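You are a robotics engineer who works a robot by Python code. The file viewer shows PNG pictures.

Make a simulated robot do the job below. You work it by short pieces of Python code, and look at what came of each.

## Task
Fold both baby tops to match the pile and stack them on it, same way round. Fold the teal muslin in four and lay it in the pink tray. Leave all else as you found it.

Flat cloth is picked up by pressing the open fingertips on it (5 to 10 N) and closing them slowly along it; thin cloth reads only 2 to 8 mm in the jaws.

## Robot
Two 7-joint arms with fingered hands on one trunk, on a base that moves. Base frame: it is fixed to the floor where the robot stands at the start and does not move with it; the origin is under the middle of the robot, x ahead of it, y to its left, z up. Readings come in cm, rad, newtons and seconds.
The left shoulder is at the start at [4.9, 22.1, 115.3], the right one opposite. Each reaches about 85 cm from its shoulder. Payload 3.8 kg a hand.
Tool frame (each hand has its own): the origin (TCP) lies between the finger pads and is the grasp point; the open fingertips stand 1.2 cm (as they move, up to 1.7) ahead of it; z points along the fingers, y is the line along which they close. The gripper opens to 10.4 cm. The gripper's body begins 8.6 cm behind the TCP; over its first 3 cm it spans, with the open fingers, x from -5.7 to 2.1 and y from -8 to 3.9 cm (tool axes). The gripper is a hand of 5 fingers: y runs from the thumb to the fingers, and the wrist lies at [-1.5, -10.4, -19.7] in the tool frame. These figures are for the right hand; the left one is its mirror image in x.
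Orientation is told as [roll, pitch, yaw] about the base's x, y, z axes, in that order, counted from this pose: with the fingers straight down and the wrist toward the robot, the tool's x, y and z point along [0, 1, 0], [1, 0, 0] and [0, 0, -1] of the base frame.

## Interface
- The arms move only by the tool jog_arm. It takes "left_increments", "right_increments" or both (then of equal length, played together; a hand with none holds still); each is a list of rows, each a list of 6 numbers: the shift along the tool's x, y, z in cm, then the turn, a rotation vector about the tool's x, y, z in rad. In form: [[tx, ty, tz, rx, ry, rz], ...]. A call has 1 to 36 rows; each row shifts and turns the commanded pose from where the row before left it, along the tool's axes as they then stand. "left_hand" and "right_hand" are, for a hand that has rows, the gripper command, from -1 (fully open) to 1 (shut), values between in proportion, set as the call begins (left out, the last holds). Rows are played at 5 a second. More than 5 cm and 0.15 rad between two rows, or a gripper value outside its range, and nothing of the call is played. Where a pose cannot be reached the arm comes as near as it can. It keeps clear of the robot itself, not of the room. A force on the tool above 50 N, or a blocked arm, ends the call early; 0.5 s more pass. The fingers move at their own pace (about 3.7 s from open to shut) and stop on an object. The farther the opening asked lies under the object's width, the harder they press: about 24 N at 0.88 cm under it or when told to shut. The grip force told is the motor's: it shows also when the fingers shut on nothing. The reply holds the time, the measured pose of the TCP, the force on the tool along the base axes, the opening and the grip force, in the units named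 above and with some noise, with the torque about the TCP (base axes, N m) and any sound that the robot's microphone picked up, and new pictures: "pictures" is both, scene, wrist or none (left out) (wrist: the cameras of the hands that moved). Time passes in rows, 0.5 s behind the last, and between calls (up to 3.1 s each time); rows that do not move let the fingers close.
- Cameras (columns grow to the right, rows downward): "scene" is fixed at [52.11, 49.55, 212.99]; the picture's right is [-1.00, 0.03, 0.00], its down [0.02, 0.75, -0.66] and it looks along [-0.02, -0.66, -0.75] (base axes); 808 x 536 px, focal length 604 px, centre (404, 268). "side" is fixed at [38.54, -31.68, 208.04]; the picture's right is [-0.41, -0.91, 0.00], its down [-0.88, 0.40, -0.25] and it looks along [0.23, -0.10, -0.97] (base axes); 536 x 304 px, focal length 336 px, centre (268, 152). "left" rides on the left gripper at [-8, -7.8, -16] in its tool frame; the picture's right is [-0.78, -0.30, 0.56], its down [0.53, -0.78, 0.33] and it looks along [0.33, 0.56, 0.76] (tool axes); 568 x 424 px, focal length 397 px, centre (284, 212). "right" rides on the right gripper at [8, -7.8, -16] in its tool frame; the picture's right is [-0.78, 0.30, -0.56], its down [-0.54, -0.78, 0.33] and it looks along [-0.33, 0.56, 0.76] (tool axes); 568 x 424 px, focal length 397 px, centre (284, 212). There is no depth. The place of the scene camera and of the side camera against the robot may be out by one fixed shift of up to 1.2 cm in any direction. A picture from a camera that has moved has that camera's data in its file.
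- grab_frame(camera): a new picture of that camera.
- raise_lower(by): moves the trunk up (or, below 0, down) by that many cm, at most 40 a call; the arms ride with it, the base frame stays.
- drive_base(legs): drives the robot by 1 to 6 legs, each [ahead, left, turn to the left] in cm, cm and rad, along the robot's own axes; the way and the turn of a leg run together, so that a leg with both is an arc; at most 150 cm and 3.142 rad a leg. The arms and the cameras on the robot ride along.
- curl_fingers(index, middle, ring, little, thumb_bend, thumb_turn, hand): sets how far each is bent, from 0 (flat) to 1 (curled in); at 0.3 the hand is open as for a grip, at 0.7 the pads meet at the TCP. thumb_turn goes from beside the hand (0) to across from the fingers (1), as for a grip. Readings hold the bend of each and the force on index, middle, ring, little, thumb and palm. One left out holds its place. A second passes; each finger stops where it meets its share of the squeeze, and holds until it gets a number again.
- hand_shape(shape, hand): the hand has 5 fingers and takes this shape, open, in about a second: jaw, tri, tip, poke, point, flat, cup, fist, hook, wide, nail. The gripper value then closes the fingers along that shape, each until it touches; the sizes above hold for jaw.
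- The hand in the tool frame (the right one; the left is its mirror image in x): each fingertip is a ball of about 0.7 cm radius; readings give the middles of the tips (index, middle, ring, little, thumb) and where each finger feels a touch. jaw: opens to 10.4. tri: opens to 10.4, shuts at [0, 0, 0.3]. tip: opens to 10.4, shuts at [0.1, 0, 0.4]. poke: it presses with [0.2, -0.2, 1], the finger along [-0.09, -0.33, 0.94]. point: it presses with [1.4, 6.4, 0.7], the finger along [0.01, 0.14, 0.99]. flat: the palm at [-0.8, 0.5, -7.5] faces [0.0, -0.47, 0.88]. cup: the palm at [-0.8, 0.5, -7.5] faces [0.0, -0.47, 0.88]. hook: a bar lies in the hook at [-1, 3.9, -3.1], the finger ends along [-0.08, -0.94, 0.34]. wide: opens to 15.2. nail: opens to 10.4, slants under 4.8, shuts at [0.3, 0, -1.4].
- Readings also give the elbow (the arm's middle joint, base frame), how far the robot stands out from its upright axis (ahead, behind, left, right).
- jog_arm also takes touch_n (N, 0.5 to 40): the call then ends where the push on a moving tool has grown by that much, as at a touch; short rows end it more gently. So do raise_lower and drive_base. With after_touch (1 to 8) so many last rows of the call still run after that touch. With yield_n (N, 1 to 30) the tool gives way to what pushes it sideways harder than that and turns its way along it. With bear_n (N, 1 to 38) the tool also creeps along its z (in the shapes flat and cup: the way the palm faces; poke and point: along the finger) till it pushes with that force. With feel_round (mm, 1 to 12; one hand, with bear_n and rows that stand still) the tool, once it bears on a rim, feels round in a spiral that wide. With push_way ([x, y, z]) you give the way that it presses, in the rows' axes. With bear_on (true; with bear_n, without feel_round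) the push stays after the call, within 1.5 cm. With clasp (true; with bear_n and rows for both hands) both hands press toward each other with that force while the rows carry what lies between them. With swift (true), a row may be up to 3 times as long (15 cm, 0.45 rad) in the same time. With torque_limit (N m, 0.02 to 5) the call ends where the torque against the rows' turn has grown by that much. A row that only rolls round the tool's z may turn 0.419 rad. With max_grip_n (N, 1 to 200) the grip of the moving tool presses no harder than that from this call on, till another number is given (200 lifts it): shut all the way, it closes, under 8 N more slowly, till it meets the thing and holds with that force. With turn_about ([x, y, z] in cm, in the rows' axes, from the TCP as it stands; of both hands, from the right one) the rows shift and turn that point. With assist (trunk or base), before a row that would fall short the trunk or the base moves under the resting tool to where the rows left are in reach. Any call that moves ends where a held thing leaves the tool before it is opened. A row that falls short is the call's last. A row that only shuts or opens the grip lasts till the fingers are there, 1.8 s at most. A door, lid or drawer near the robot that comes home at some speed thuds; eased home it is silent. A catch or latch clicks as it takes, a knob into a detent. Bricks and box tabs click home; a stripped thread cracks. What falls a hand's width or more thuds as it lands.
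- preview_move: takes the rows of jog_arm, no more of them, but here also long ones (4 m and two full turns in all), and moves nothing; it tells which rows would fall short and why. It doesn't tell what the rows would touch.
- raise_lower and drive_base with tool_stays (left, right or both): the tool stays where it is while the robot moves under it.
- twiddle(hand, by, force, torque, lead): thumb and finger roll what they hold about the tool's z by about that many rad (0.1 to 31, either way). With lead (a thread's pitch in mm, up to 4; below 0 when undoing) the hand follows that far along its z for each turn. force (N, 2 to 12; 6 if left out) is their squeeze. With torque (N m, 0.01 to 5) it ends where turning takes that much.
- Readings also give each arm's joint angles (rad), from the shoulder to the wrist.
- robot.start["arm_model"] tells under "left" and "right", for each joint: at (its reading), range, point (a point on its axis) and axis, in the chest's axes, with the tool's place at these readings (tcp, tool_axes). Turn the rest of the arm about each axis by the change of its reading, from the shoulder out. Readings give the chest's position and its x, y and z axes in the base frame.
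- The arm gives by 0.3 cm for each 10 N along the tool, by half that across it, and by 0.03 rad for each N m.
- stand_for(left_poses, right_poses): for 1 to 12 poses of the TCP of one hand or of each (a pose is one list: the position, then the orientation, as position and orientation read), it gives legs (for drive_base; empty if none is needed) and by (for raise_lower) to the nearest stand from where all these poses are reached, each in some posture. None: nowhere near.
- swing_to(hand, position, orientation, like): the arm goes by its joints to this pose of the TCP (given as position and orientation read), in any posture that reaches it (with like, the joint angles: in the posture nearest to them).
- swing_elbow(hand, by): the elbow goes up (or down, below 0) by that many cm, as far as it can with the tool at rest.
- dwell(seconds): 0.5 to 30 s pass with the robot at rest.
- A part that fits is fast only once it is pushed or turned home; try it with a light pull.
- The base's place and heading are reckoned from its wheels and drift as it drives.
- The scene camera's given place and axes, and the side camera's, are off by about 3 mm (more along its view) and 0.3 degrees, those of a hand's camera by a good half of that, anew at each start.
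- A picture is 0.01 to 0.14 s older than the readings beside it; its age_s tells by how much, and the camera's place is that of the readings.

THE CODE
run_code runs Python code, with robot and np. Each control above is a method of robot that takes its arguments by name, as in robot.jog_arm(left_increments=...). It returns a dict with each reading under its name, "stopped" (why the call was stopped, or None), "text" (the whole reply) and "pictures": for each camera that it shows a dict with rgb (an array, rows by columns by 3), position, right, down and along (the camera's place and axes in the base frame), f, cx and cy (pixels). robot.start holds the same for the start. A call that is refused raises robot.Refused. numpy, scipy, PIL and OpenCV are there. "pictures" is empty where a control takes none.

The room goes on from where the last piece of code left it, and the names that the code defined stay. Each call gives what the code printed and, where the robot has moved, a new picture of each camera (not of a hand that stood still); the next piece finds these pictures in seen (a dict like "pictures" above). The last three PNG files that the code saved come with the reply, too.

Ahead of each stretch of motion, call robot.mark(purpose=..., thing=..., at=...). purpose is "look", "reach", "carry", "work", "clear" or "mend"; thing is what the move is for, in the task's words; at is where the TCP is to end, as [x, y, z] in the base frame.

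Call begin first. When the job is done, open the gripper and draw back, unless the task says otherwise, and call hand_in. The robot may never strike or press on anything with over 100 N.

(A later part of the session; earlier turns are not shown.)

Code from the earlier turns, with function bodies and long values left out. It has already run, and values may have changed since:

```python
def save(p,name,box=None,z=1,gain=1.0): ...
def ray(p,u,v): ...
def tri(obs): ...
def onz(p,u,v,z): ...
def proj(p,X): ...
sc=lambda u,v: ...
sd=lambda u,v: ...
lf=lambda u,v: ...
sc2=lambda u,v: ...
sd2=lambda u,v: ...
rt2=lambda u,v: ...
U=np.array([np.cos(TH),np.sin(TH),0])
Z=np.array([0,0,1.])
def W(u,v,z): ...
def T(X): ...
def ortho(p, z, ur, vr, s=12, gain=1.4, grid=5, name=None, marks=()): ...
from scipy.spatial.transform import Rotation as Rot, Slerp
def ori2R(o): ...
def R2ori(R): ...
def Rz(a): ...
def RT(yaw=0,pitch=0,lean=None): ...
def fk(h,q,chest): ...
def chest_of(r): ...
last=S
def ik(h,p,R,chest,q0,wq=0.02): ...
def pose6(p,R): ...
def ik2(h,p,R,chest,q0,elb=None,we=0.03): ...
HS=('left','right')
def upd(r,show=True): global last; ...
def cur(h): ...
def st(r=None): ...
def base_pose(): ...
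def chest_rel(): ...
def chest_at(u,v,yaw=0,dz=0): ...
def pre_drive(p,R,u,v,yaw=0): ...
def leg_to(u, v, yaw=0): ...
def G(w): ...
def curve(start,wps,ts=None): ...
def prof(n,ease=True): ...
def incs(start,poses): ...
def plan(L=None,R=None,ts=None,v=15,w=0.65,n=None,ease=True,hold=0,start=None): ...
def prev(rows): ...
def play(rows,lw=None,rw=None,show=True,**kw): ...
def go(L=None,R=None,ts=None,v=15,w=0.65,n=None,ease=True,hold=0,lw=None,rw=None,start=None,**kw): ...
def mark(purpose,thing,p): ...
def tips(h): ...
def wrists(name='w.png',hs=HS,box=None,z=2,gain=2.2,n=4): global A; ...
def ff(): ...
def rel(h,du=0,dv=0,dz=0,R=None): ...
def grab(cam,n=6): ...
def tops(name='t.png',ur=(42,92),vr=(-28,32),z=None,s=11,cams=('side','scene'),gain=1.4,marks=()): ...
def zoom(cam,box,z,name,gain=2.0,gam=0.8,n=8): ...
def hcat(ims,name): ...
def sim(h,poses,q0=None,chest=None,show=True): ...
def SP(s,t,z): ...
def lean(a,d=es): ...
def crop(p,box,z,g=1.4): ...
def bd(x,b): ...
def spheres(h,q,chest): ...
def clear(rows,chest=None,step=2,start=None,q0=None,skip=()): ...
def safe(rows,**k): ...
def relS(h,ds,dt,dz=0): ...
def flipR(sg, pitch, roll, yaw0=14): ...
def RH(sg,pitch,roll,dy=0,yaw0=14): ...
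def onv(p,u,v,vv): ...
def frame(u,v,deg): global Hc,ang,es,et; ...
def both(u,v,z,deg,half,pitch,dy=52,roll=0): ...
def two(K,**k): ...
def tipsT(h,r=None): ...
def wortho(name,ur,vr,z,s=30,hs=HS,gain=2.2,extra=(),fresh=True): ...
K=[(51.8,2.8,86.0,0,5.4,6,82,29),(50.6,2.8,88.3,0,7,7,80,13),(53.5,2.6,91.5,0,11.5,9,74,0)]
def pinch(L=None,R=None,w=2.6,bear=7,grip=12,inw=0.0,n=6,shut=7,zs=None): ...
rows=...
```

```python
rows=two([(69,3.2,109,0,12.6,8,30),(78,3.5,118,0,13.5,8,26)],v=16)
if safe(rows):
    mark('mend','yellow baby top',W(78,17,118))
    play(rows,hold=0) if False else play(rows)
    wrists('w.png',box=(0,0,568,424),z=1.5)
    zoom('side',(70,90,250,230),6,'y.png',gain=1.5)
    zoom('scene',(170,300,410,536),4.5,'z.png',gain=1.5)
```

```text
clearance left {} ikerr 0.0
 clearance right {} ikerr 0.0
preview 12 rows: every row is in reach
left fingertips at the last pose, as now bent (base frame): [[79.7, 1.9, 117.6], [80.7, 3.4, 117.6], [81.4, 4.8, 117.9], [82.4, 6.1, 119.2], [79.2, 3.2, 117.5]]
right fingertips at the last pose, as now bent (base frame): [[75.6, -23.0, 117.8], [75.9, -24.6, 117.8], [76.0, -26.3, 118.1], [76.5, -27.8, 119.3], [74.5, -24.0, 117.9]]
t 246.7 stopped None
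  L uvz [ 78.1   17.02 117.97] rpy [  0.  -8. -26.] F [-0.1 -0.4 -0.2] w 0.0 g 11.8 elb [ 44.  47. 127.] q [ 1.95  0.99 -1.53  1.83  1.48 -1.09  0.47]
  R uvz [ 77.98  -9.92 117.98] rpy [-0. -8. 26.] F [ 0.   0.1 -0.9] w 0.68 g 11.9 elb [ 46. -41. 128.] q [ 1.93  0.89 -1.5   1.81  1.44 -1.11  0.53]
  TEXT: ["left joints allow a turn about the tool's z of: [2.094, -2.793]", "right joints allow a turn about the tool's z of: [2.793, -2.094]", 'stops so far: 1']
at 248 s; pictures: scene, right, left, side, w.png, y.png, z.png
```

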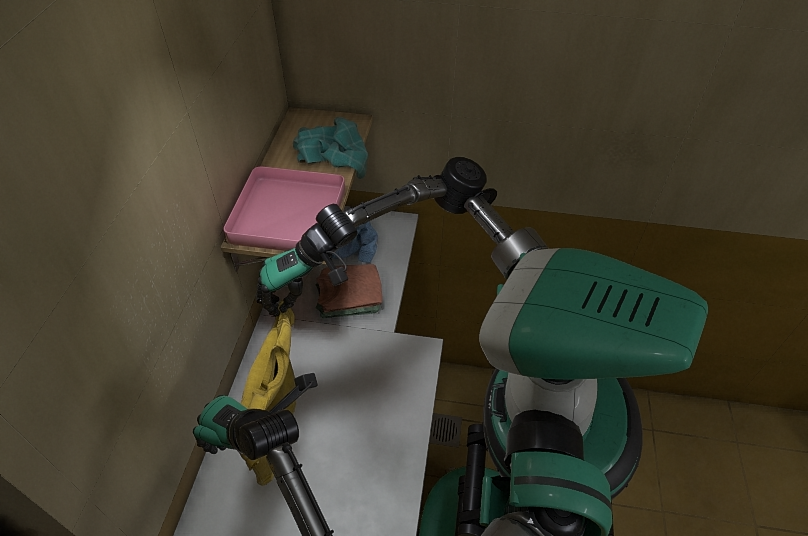

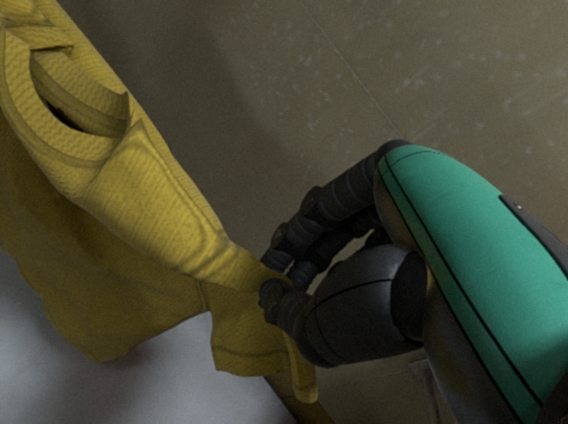

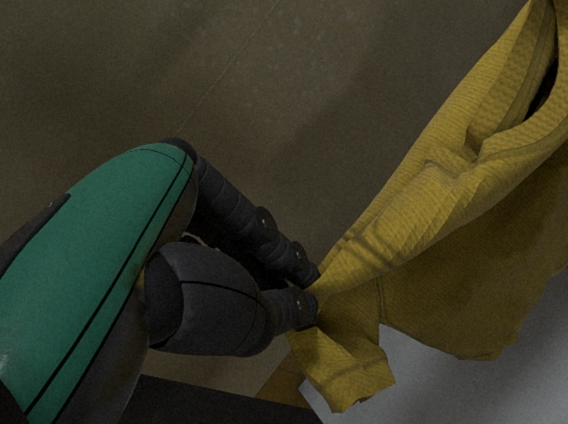

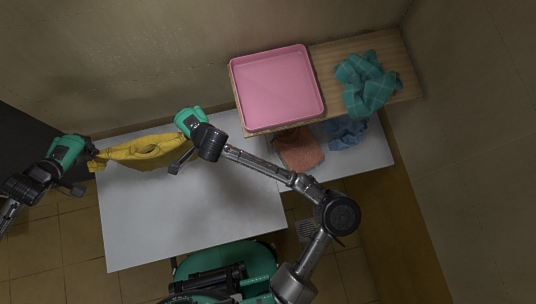

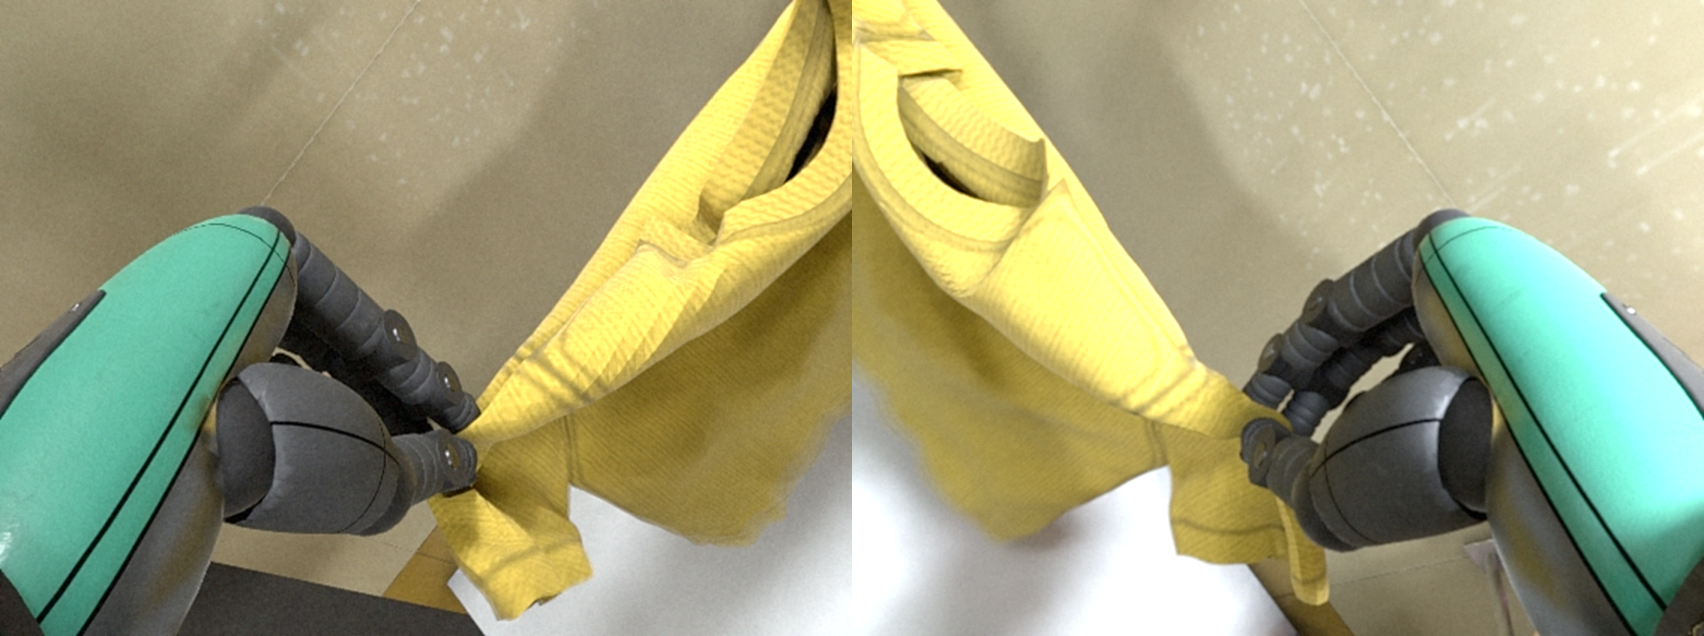

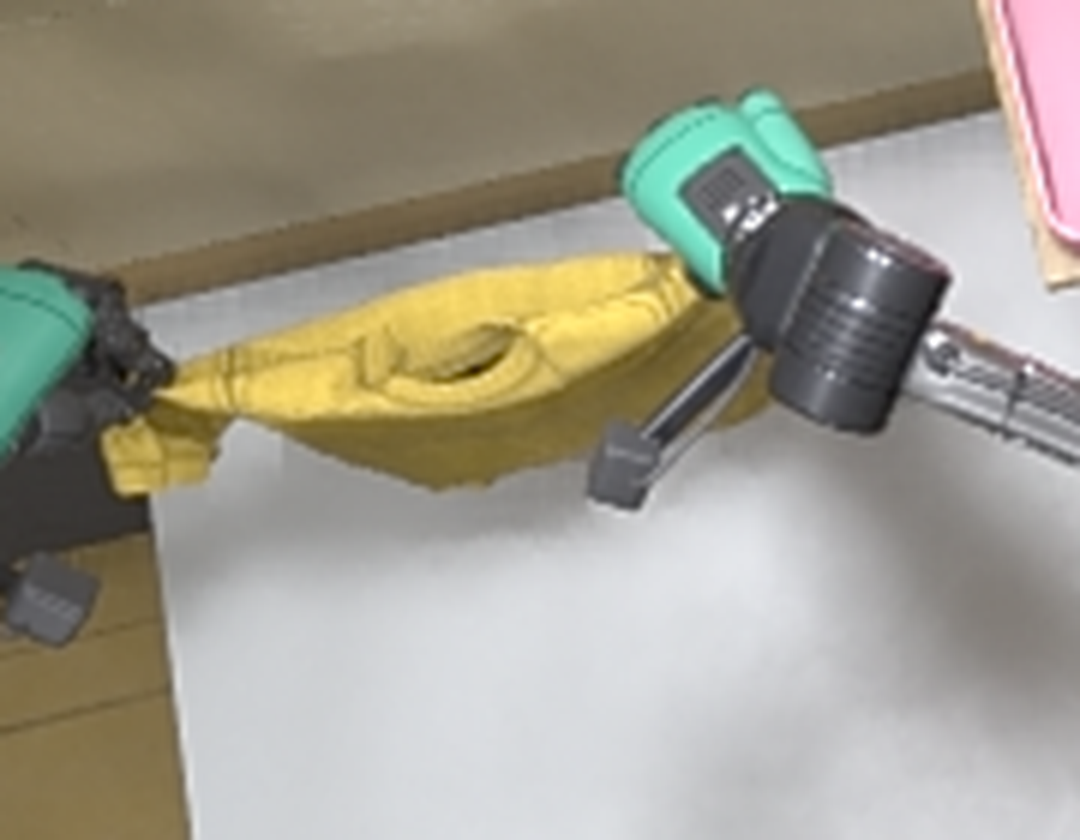

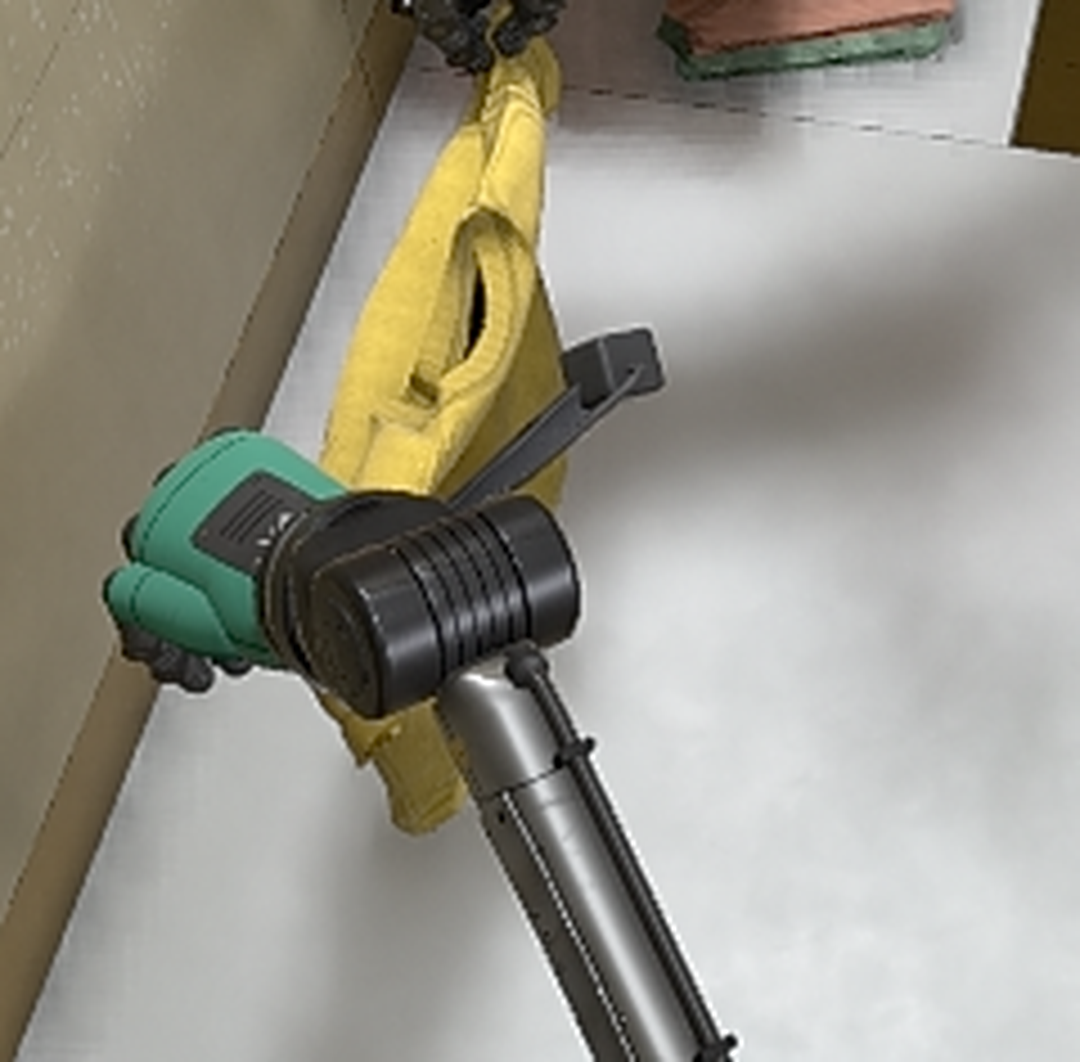

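```python
us=[79.2,81.8,84.5,86,85.3,82.6,79,75.5,72,68.6,65.3,62.2,59.5,57.5,56.4,56]
zs=[118,117.8,117.2,116,114,111,107.7,104.3,100.9,97.5,94.1,90.9,88.2,86.3,85.3,85.0]
pi=np.linspace(8,24,16)
P=[both(u,3.3,z,0,13.8,p_,26) for u,z,p_ in zip(us,zs,pi)]
rows={h:incs(cur(h),[p[i] for p in P]) for i,h in enumerate(HS)}
print(max(np.linalg.norm(np.array(rows[h])[:,:3],axis=1).max() for h in HS))
if safe(rows):
    mark('mend','yellow baby top',W(56,17.1,85))
    play(rows)
    tops('t.png',ur=(44,94),vr=(-24,30),s=14)
    wrists('w.png',box=(0,0,568,424),z=1.5)
```

```text
4.883646178829899
 clearance left {'table': (np.float64(3.8), 'thumb', 15)} ikerr 0.0
 clearance right {'shelf': (np.float64(3.4), 'flange', 6), 'tray': (np.float64(3.2), 'wrist', 6), 'table': (np.float64(3.8), 'thumb', 15)} ikerr 0.0
preview 16 rows: every row is in reach
left fingertips at the last pose, as now bent (base frame): [[57.9, 5.9, 84.9], [58.9, 7.4, 84.8], [59.6, 8.9, 85.0], [60.2, 10.4, 86.3], [57.5, 7.2, 84.4]]
right fingertips at the last pose, as now bent (base frame): [[53.7, -19.6, 85.2], [54.1, -21.2, 85.2], [54.0, -22.9, 85.3], [54.3, -24.5, 86.5], [52.6, -20.5, 84.9]]
t 251.9 stopped None
  L uvz [55.7  17.05 85.06] rpy [ -0. -24. -26.] F [ 0.1 -0.5  0. ] w 0.0 g 12.0 elb [ 32.  52. 117.] q [ 0.93  1.43 -1.89  2.45 -0.7  -0.73  1.76]
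  R uvz [ 55.77 -10.48  85.06] rpy [  0. -23.  26.] F [ 0.2 -0.2 -0.8] w 0.68 g 11.5 elb [ 33. -48. 114.] q [ 0.92  1.3  -1.85  2.44 -0.61 -0.83  1.67]
  TEXT: ["left joints allow a turn about the tool's z of: [0.698, -1.745]", "right joints allow a turn about the tool's z of: [1.571, -0.873]", 'stops so far: 1']
at 252 s; pictures: scene, right, left, side, t.png, w.png
```

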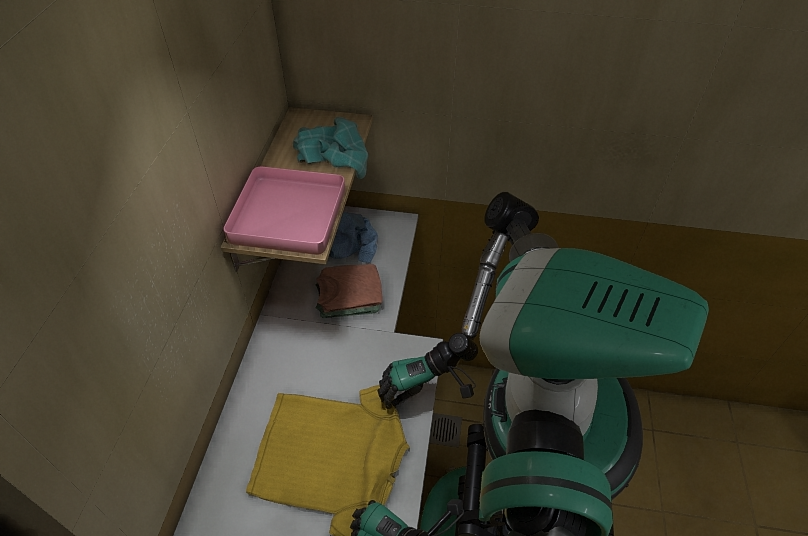

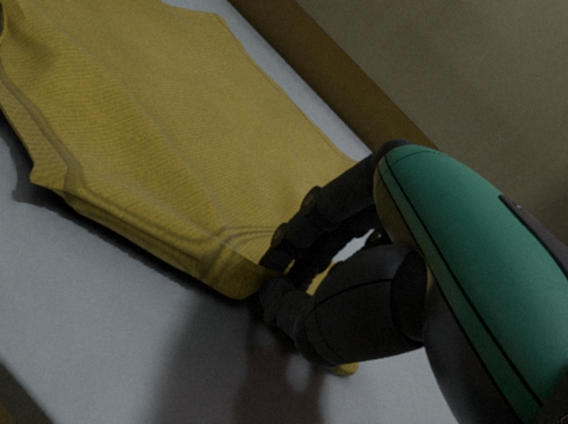

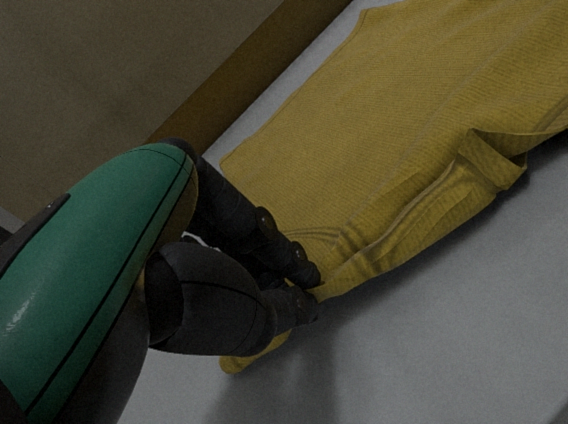

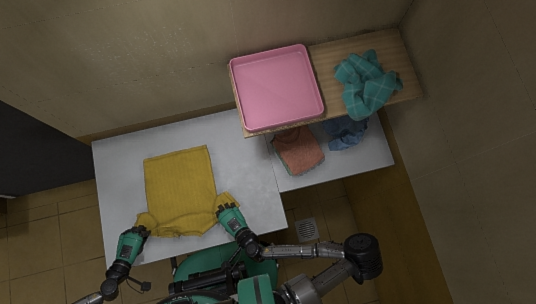

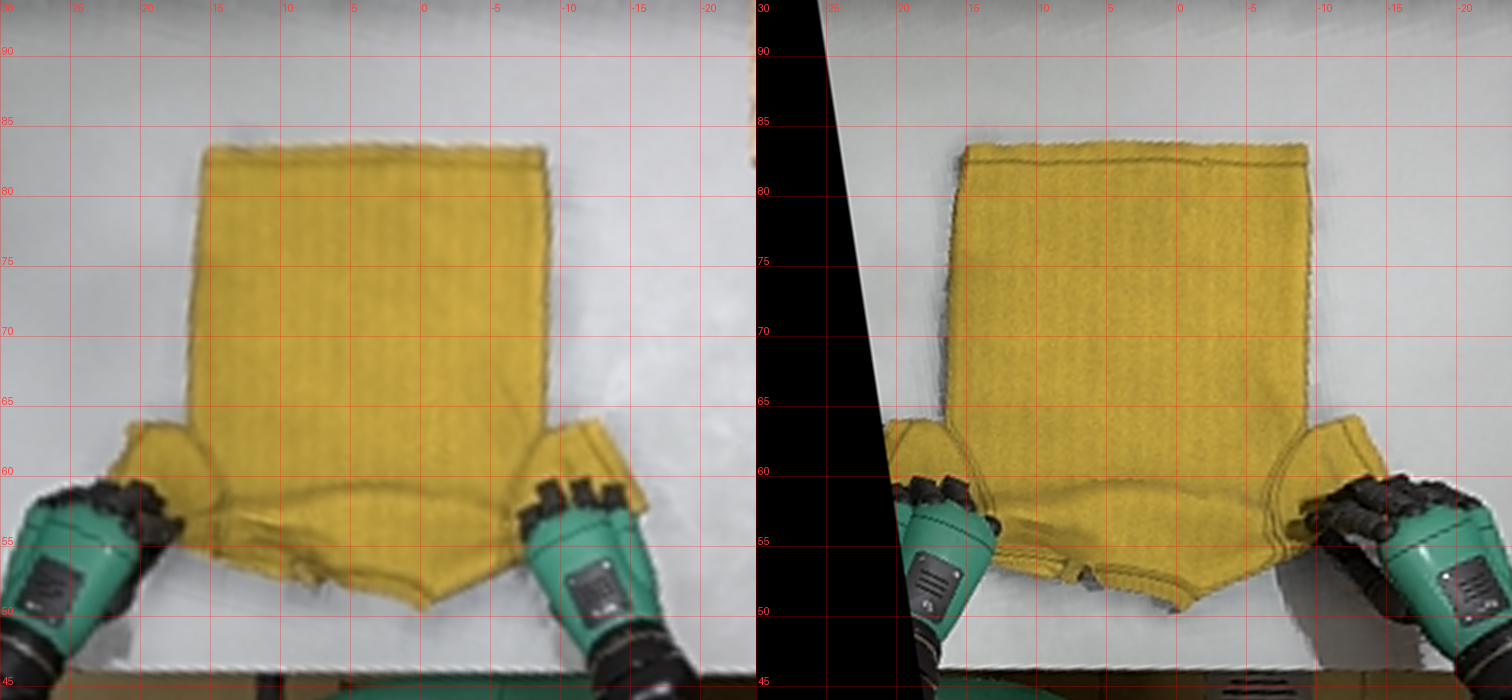

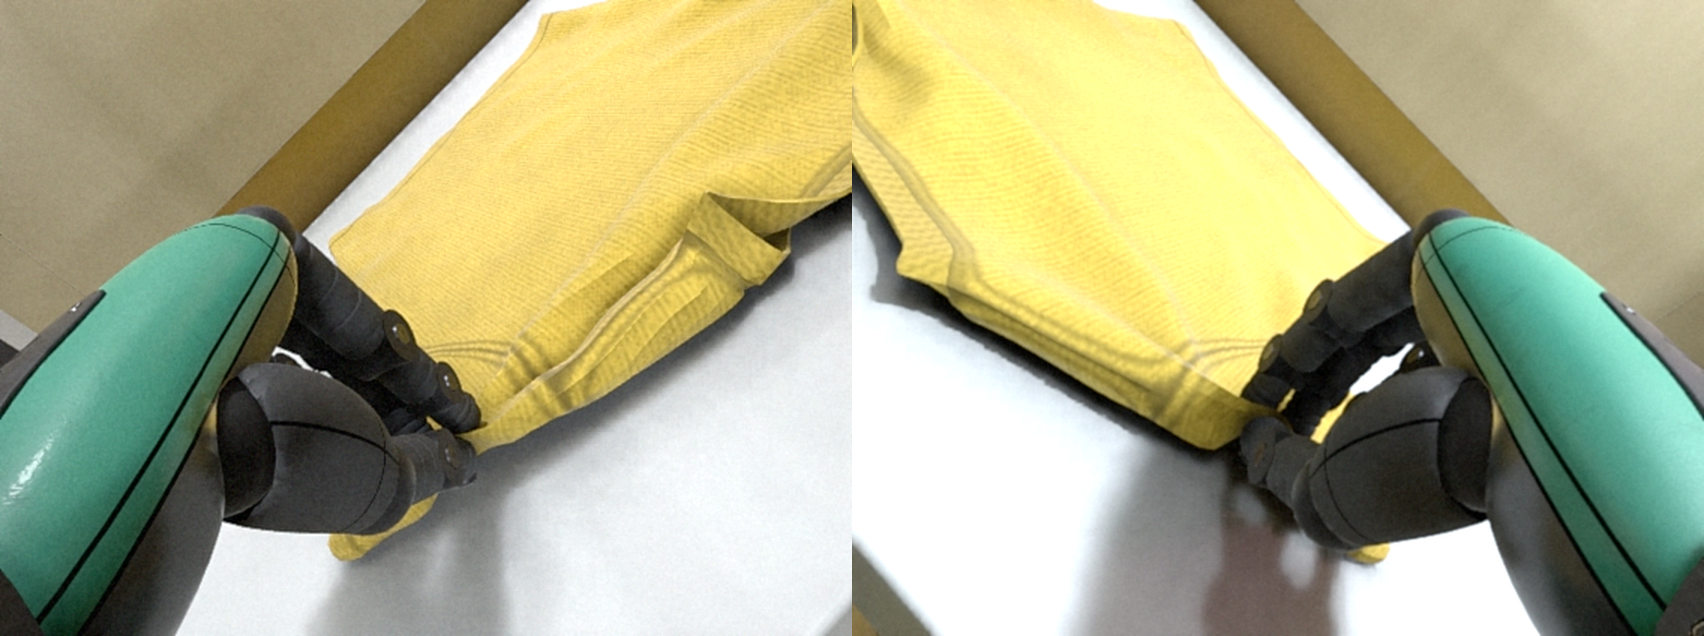

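```python
L=[(W(55.4,16.8,84.7),RT(-26,20)),(W(55.0,17.2,88.5),RT(-30,12)),(W(66,19,95),RT(-48,8)),(W(76,16.5,92),RT(-60,7))]
R=[(W(55.4,-10.2,84.7),RT(26,20)),(W(55.0,-10.4,88.5),RT(30,12)),(W(57,-2,95),RT(45,6)),(W(59,10,93),RT(56,3))]
rows=plan(L,R,ts=[1.2,1.9,3.0,4.2],n=21)
if safe(rows):
    mark('reach','yellow baby top',W(76,16.5,92))
    play(rows,lw=2.8,rw=2.8)
    tops('t.png',ur=(44,90),vr=(-22,30),s=15)
    wrists('w.png',box=(0,0,568,424),z=1.5)
```

```text
clearance left {'table': (np.float64(3.8), 'thumb', 2)} ikerr 1.19
 clearance right {'table': (np.float64(3.8), 'thumb', 2)} ikerr 1.99
preview 21 rows: left hand would fall short: row 9, 10 (row 9: joint 4 at its end (1 is at the shoulder); short by 1.4 cm and 0.035 rad; another posture of the arm reaches the last pose; with assist the robot looks for a place from which the rows are in reach)
right hand would fall short: row 9, 10, 11, 12 (row 9: joint 4 at its end (1 is at the shoulder); short by 1.1 cm and 0.035 rad; another posture of the arm reaches the last pose; with assist the robot looks for a place from which the rows are in reach)
left fingertips at the last pose, as now bent (base frame): [[77.2, 2.0, 91.8], [78.9, 2.6, 91.8], [80.3, 3.4, 92.1], [81.8, 3.9, 93.4], [77.6, 3.4, 91.7]]
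right fingertips at the last pose, as now bent (base frame): [[60.0, 0.2, 92.8], [61.1, -1.0, 92.8], [62.0, -2.5, 93.1], [63.3, -3.4, 94.3], [59.5, -1.1, 93.1]]
at 252 s; pictures: scene, side
```

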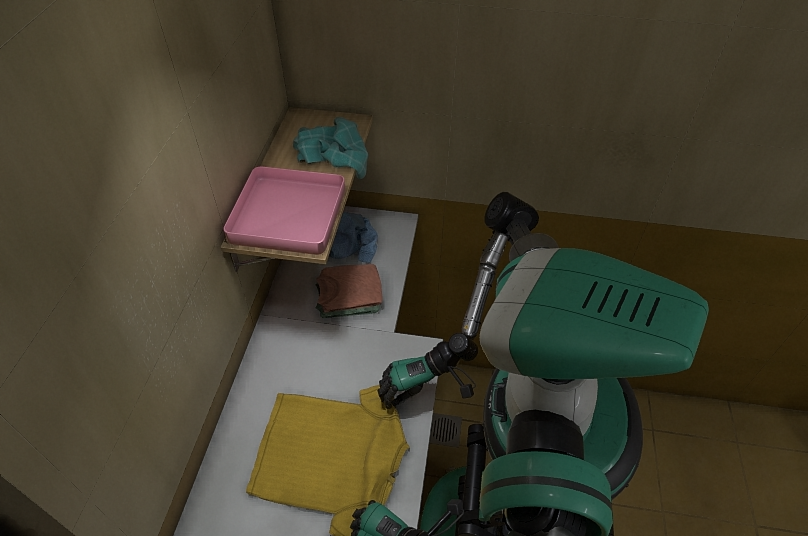

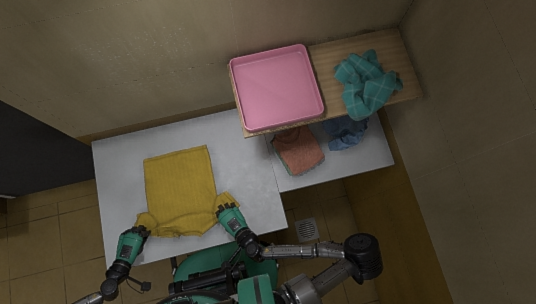

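```python
L=[(W(55.4,16.8,84.7),RT(-26,18)),(W(55.6,17.2,88.3),RT(-32,4)),(W(66,19,93.5),RT(-48,5)),(W(76,16.5,92),RT(-60,7))]
R=[(W(55.4,-10.2,84.7),RT(26,18)),(W(55.6,-10.4,88.3),RT(32,3)),(W(59,-2,92.5),RT(46,2)),(W(60,10,92.5),RT(56,2))]
rows=plan(L,R,ts=[1.2,1.9,3.0,4.2],n=21)
if safe(rows):
    mark('reach','yellow baby top',W(76,16.5,92))
    play(rows,lw=2.8,rw=2.8)
    tops('t.png',ur=(44,90),vr=(-22,30),s=15)
    wrists('w.png',box=(0,0,568,424),z=1.5)
```

```text
clearance left {'table': (np.float64(3.9), 'thumb', 2)} ikerr 0.58
 clearance right {'table': (np.float64(3.9), 'thumb', 2)} ikerr 0.21
preview 21 rows: left hand would fall short: row 9, 10 (row 9: joint 4 at its end (1 is at the shoulder); short by 0.9 cm and 0.052 rad; another posture of the arm reaches the last pose; with assist the robot looks for a place from which the rows are in reach)
left fingertips at the last pose, as now bent (base frame): [[77.2, 2.0, 91.8], [78.9, 2.6, 91.8], [80.3, 3.4, 92.0], [81.8, 3.9, 93.4], [77.6, 3.4, 91.6]]
right fingertips at the last pose, as now bent (base frame): [[61.0, 0.0, 92.3], [62.0, -1.2, 92.3], [63.0, -2.6, 92.6], [64.3, -3.6, 93.8], [60.5, -1.3, 92.6]]
at 252 s; pictures: scene, side
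```

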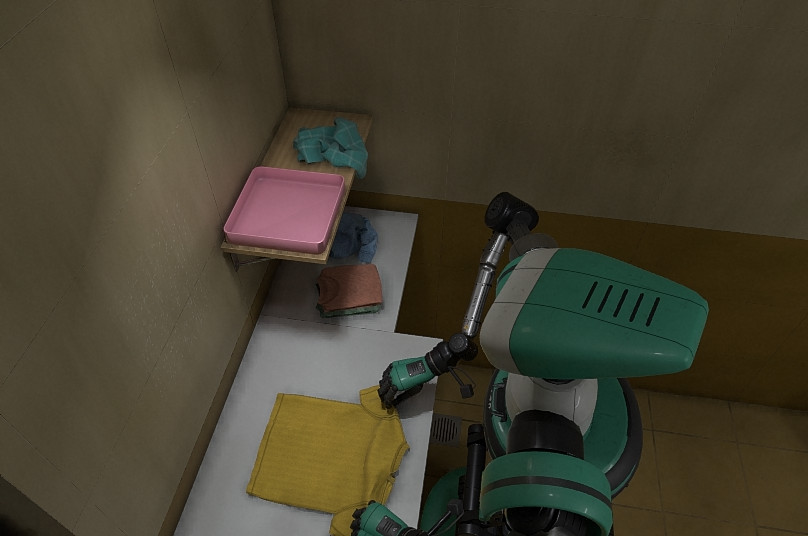

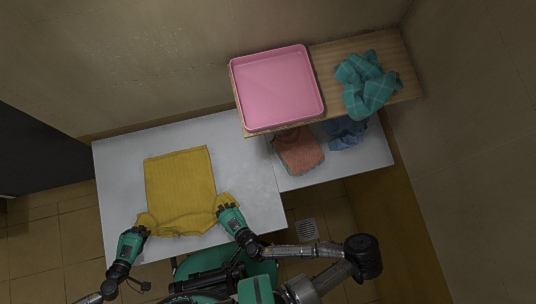

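```python
L=[(W(55.6,16.8,84.7),RT(-26,18)),(W(56.8,17.2,88.0),RT(-33,3)),(W(66,19,93.5),RT(-48,5)),(W(76,16.5,92),RT(-60,7))]
rows=plan(L,R,ts=[1.2,1.9,3.0,4.2],n=21)
if safe(rows):
    mark('reach','yellow baby top',W(76,16.5,92))
    play(rows,lw=2.8,rw=2.8)
    tops('t.png',ur=(44,90),vr=(-22,30),s=15)
    wrists('w.png',box=(0,0,568,424),z=1.5)
```

```text
clearance left {'table': (np.float64(3.9), 'thumb', 2)} ikerr 0.0
 clearance right {'table': (np.float64(3.9), 'thumb', 2)} ikerr 0.21
preview 21 rows: every row is in reach
left fingertips at the last pose, as now bent (base frame): [[77.3, 2.0, 91.8], [78.9, 2.6, 91.8], [80.3, 3.4, 92.1], [81.8, 3.9, 93.4], [77.6, 3.4, 91.6]]
right fingertips at the last pose, as now bent (base frame): [[61.0, 0.0, 92.3], [62.0, -1.2, 92.3], [63.0, -2.6, 92.6], [64.3, -3.6, 93.8], [60.5, -1.3, 92.6]]
t 256.4 stopped None
  L uvz [76.08 16.55 92.12] rpy [  0.  -7. -60.] F [ 0.1 -0.1  0. ] w 2.82 g 0.2 elb [ 45.  47. 119.] q [ 1.51  1.   -1.72  1.68  1.86 -0.62 -0.57]
  R uvz [59.96  9.94 92.54] rpy [-0. -2. 56.] F [ 0.1 -0.4 -0.7] w 2.82 g 0.0 elb [ 52. -32. 117.] q [ 1.48  0.52 -1.73  2.09  0.85 -0.91  0.8 ]
  TEXT: ["left joints allow a turn about the tool's z of: [2.443, -0.175]", "right joints allow a turn about the tool's z of: [2.269, -3.491]", 'stops so far: 1']
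at 256 s; pictures: scene, right, left, side, t.png, w.png
```

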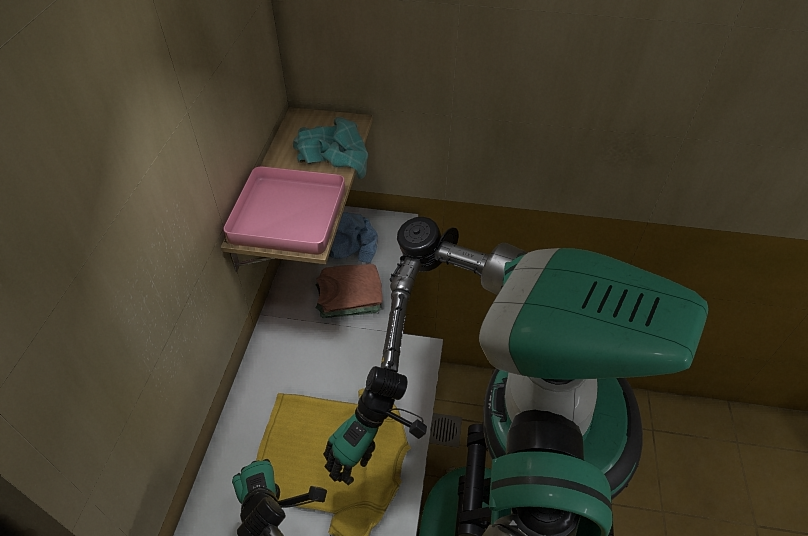

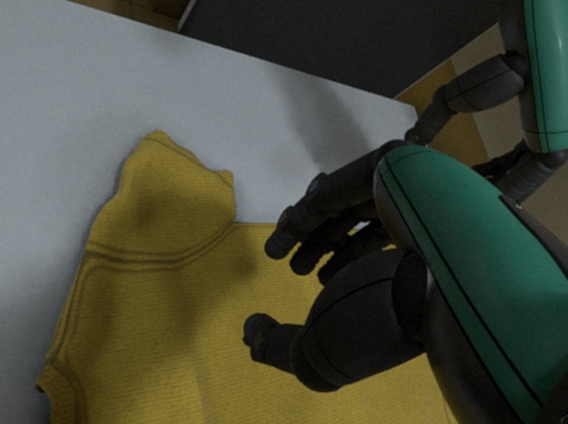

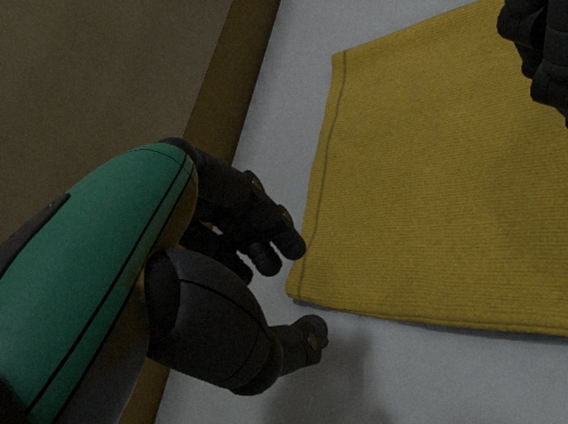

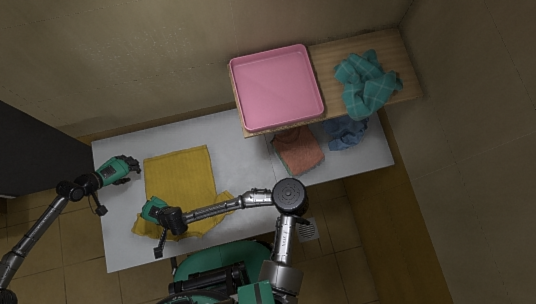

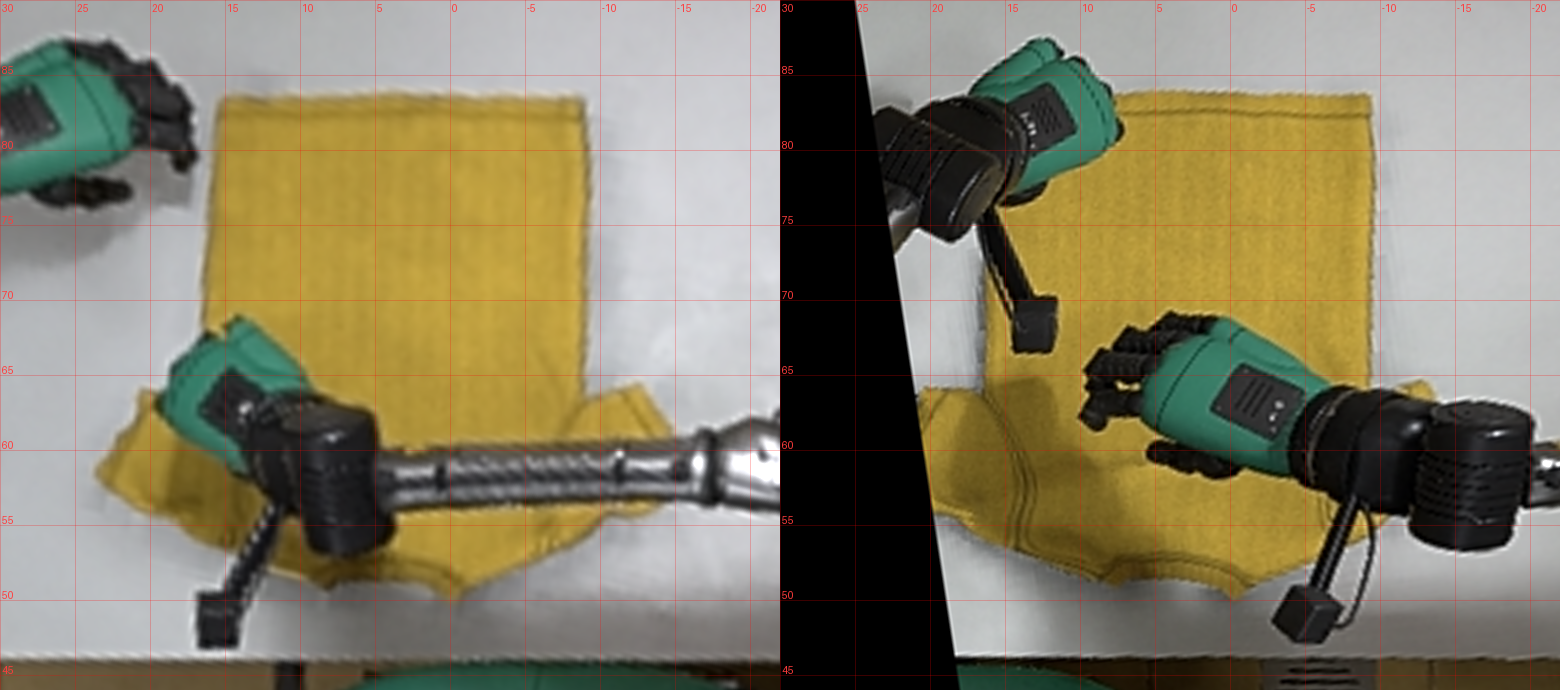

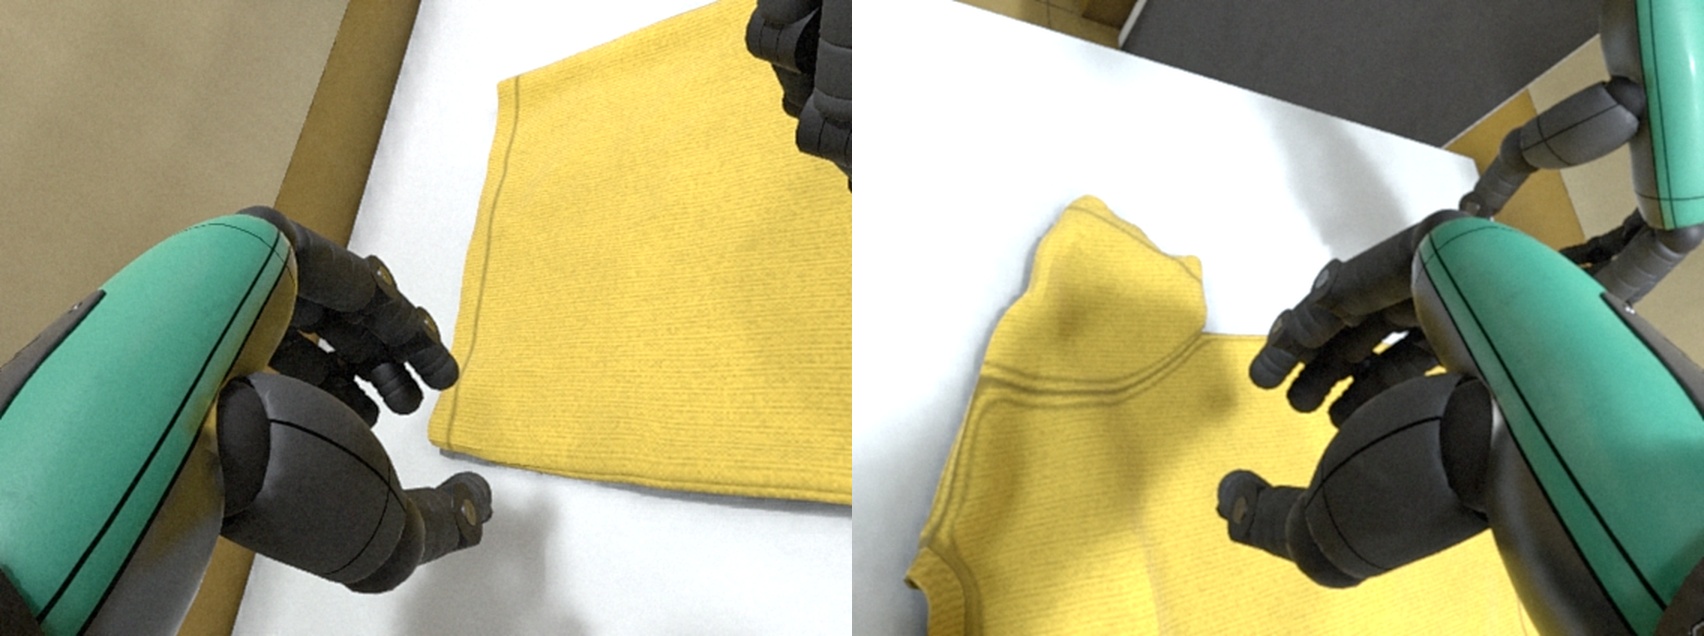

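```python
a=ortho(grab('left',4),83.5,(70,90),(2,22),36,2.2,grid=2);b=ortho(grab('right',4),83.5,(48,68),(6,26),36,2.2,grid=2)
hcat([a,b],'w.png')
def RU(deg):  # turn about the table's u axis; deg>0 takes 'up' toward -v (fingers then point to +v)
    return Rot.from_rotvec(np.radians(deg)*U).as_matrix()
print(T(RU(30)@(-Z)))
Lw=[(W(80.5,14.5,84.2),RT(-62,7)),(W(80.5,13,88),RU(20)@RT(-62,7)),(W(80.5,7.8,86.3),RU(52)@RT(-62,7))]
Rw=[(W(60,20.5,84.1),RT(60,2)),(W(60,11,93),RT(80,22)),(W(60,0.5,86.3),RT(98,42))]
sim('left',Lw);sim('right',Rw)
```

```text
[-0.    0.5  -0.87]
[80. 14. 84.] q [ 0.84  0.62 -0.86  1.31  1.44 -0.95 -0.79] err 0.0 elb [ 46.  39. 105.] wr [ 76.  26. 103.]
[80. 13. 88.] q [ 1.15  0.6  -1.2   1.41  1.19 -1.09 -0.41] err 0.0 elb [ 50.  38. 110.] wr [ 76.  18. 109.]
[80.  8. 86.] q [ 1.34  0.15 -1.55  1.07  0.93 -1.38 -0.22] err 0.0 elb [ 55.  25. 113.] wr [ 76.   1. 107.]
[60. 20. 84.] q [ 0.93  0.16 -1.42  1.67  0.6  -1.02  0.45] err 0.0 elb [ 49. -22. 103.] wr [ 56.  10. 103.]
[60. 11. 93.] q [ 0.72  0.59 -1.04  2.02  1.18 -0.8  -0.36] err 0.0 elb [ 43. -35. 102.] wr [ 59.  -6. 107.]
[60.  0. 86.] q [ 0.28  0.49 -0.49  1.61  1.9  -1.27 -1.51] err 0.0 elb [ 34. -33.  96.] wr [ 64. -20.  94.]
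at 256 s; pictures: w.png
```

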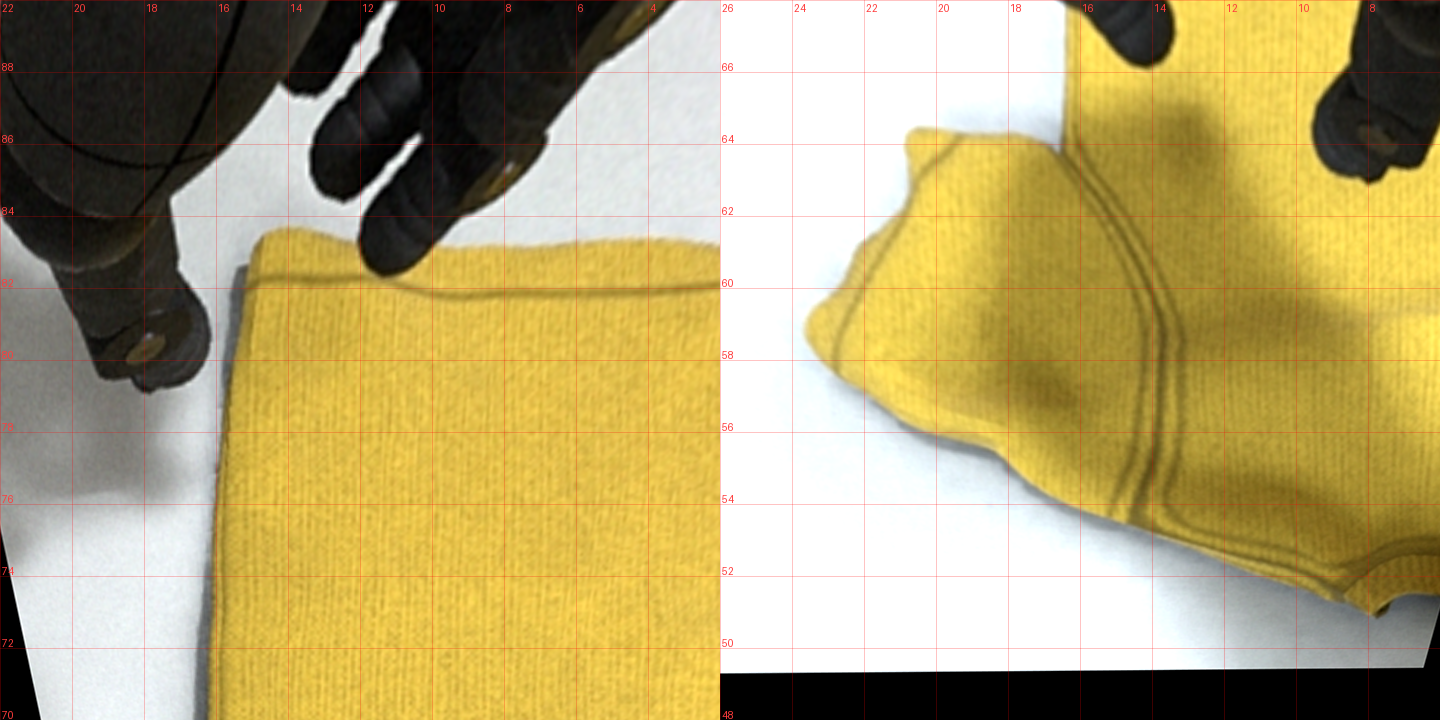

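```python
mark('reach','yellow baby top',W(60.1,20.8,84))
rows=plan([(W(79,15,88.5),RT(-64,7)),(W(79.7,14.3,86.0),RT(-65,7))],[(W(60.1,18,90),RT(61,1)),(W(60.1,20.8,86.0),RT(63,0))],n=8)
if safe(rows):
    play(rows,lw=2.6,rw=2.6,show=False)
    pinch([(W(79.7,14.3,84.6),RT(-65,7))],[(W(60.1,20.8,84.6),RT(63,0))],w=2.6,n=4,bear=6)
    wrists('w.png',box=(0,0,568,424),z=1.5)
    tops('t.png',ur=(44,90),vr=(-22,30),s=15)
```

```text
clearance left {} ikerr 0.0
 clearance right {} ikerr 0.0
preview 8 rows: every row is in reach
left fingertips at the last pose, as now bent (base frame): [[80.9, -2.5, 85.9], [82.6, -2.1, 85.9], [84.1, -1.8, 86.3], [85.6, -1.3, 87.6], [80.4, 1.8, 85.5]]
right fingertips at the last pose, as now bent (base frame): [[63.6, 11.7, 85.7], [65.0, 10.7, 85.7], [66.2, 9.7, 86.1], [67.6, 9.0, 87.3], [61.5, 7.9, 85.8]]
contact {'left': (array([79.79, 14.08, 83.93]), 2.54), 'right': (array([60.02, 20.83, 84.25]), 2.54)}
t 263.2 stopped None
  L uvz [79.79 14.07 83.78] rpy [  0.  -7. -65.] F [-0.9  1.8  7.9] w 0.0 g 12.2 elb [ 49.  41. 113.] q [ 1.28  0.74 -1.61  1.29  2.02 -0.64 -0.95]
  R uvz [59.93 20.8  84.31] rpy [ 0.  0. 63.] F [-0.9 -1.1  5.2] w 0.0 g 11.6 elb [ 54. -21. 113.] q [ 1.34  0.11 -1.8   1.62  0.86 -0.79  0.68]
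  TEXT: ["left joints allow a turn about the tool's z of: [1.047, -0.175]", "right joints allow a turn about the tool's z of: [1.571, -1.571]", 'stops so far: 1']
at 263 s; pictures: scene, right, left, side, w.png, t.png
```

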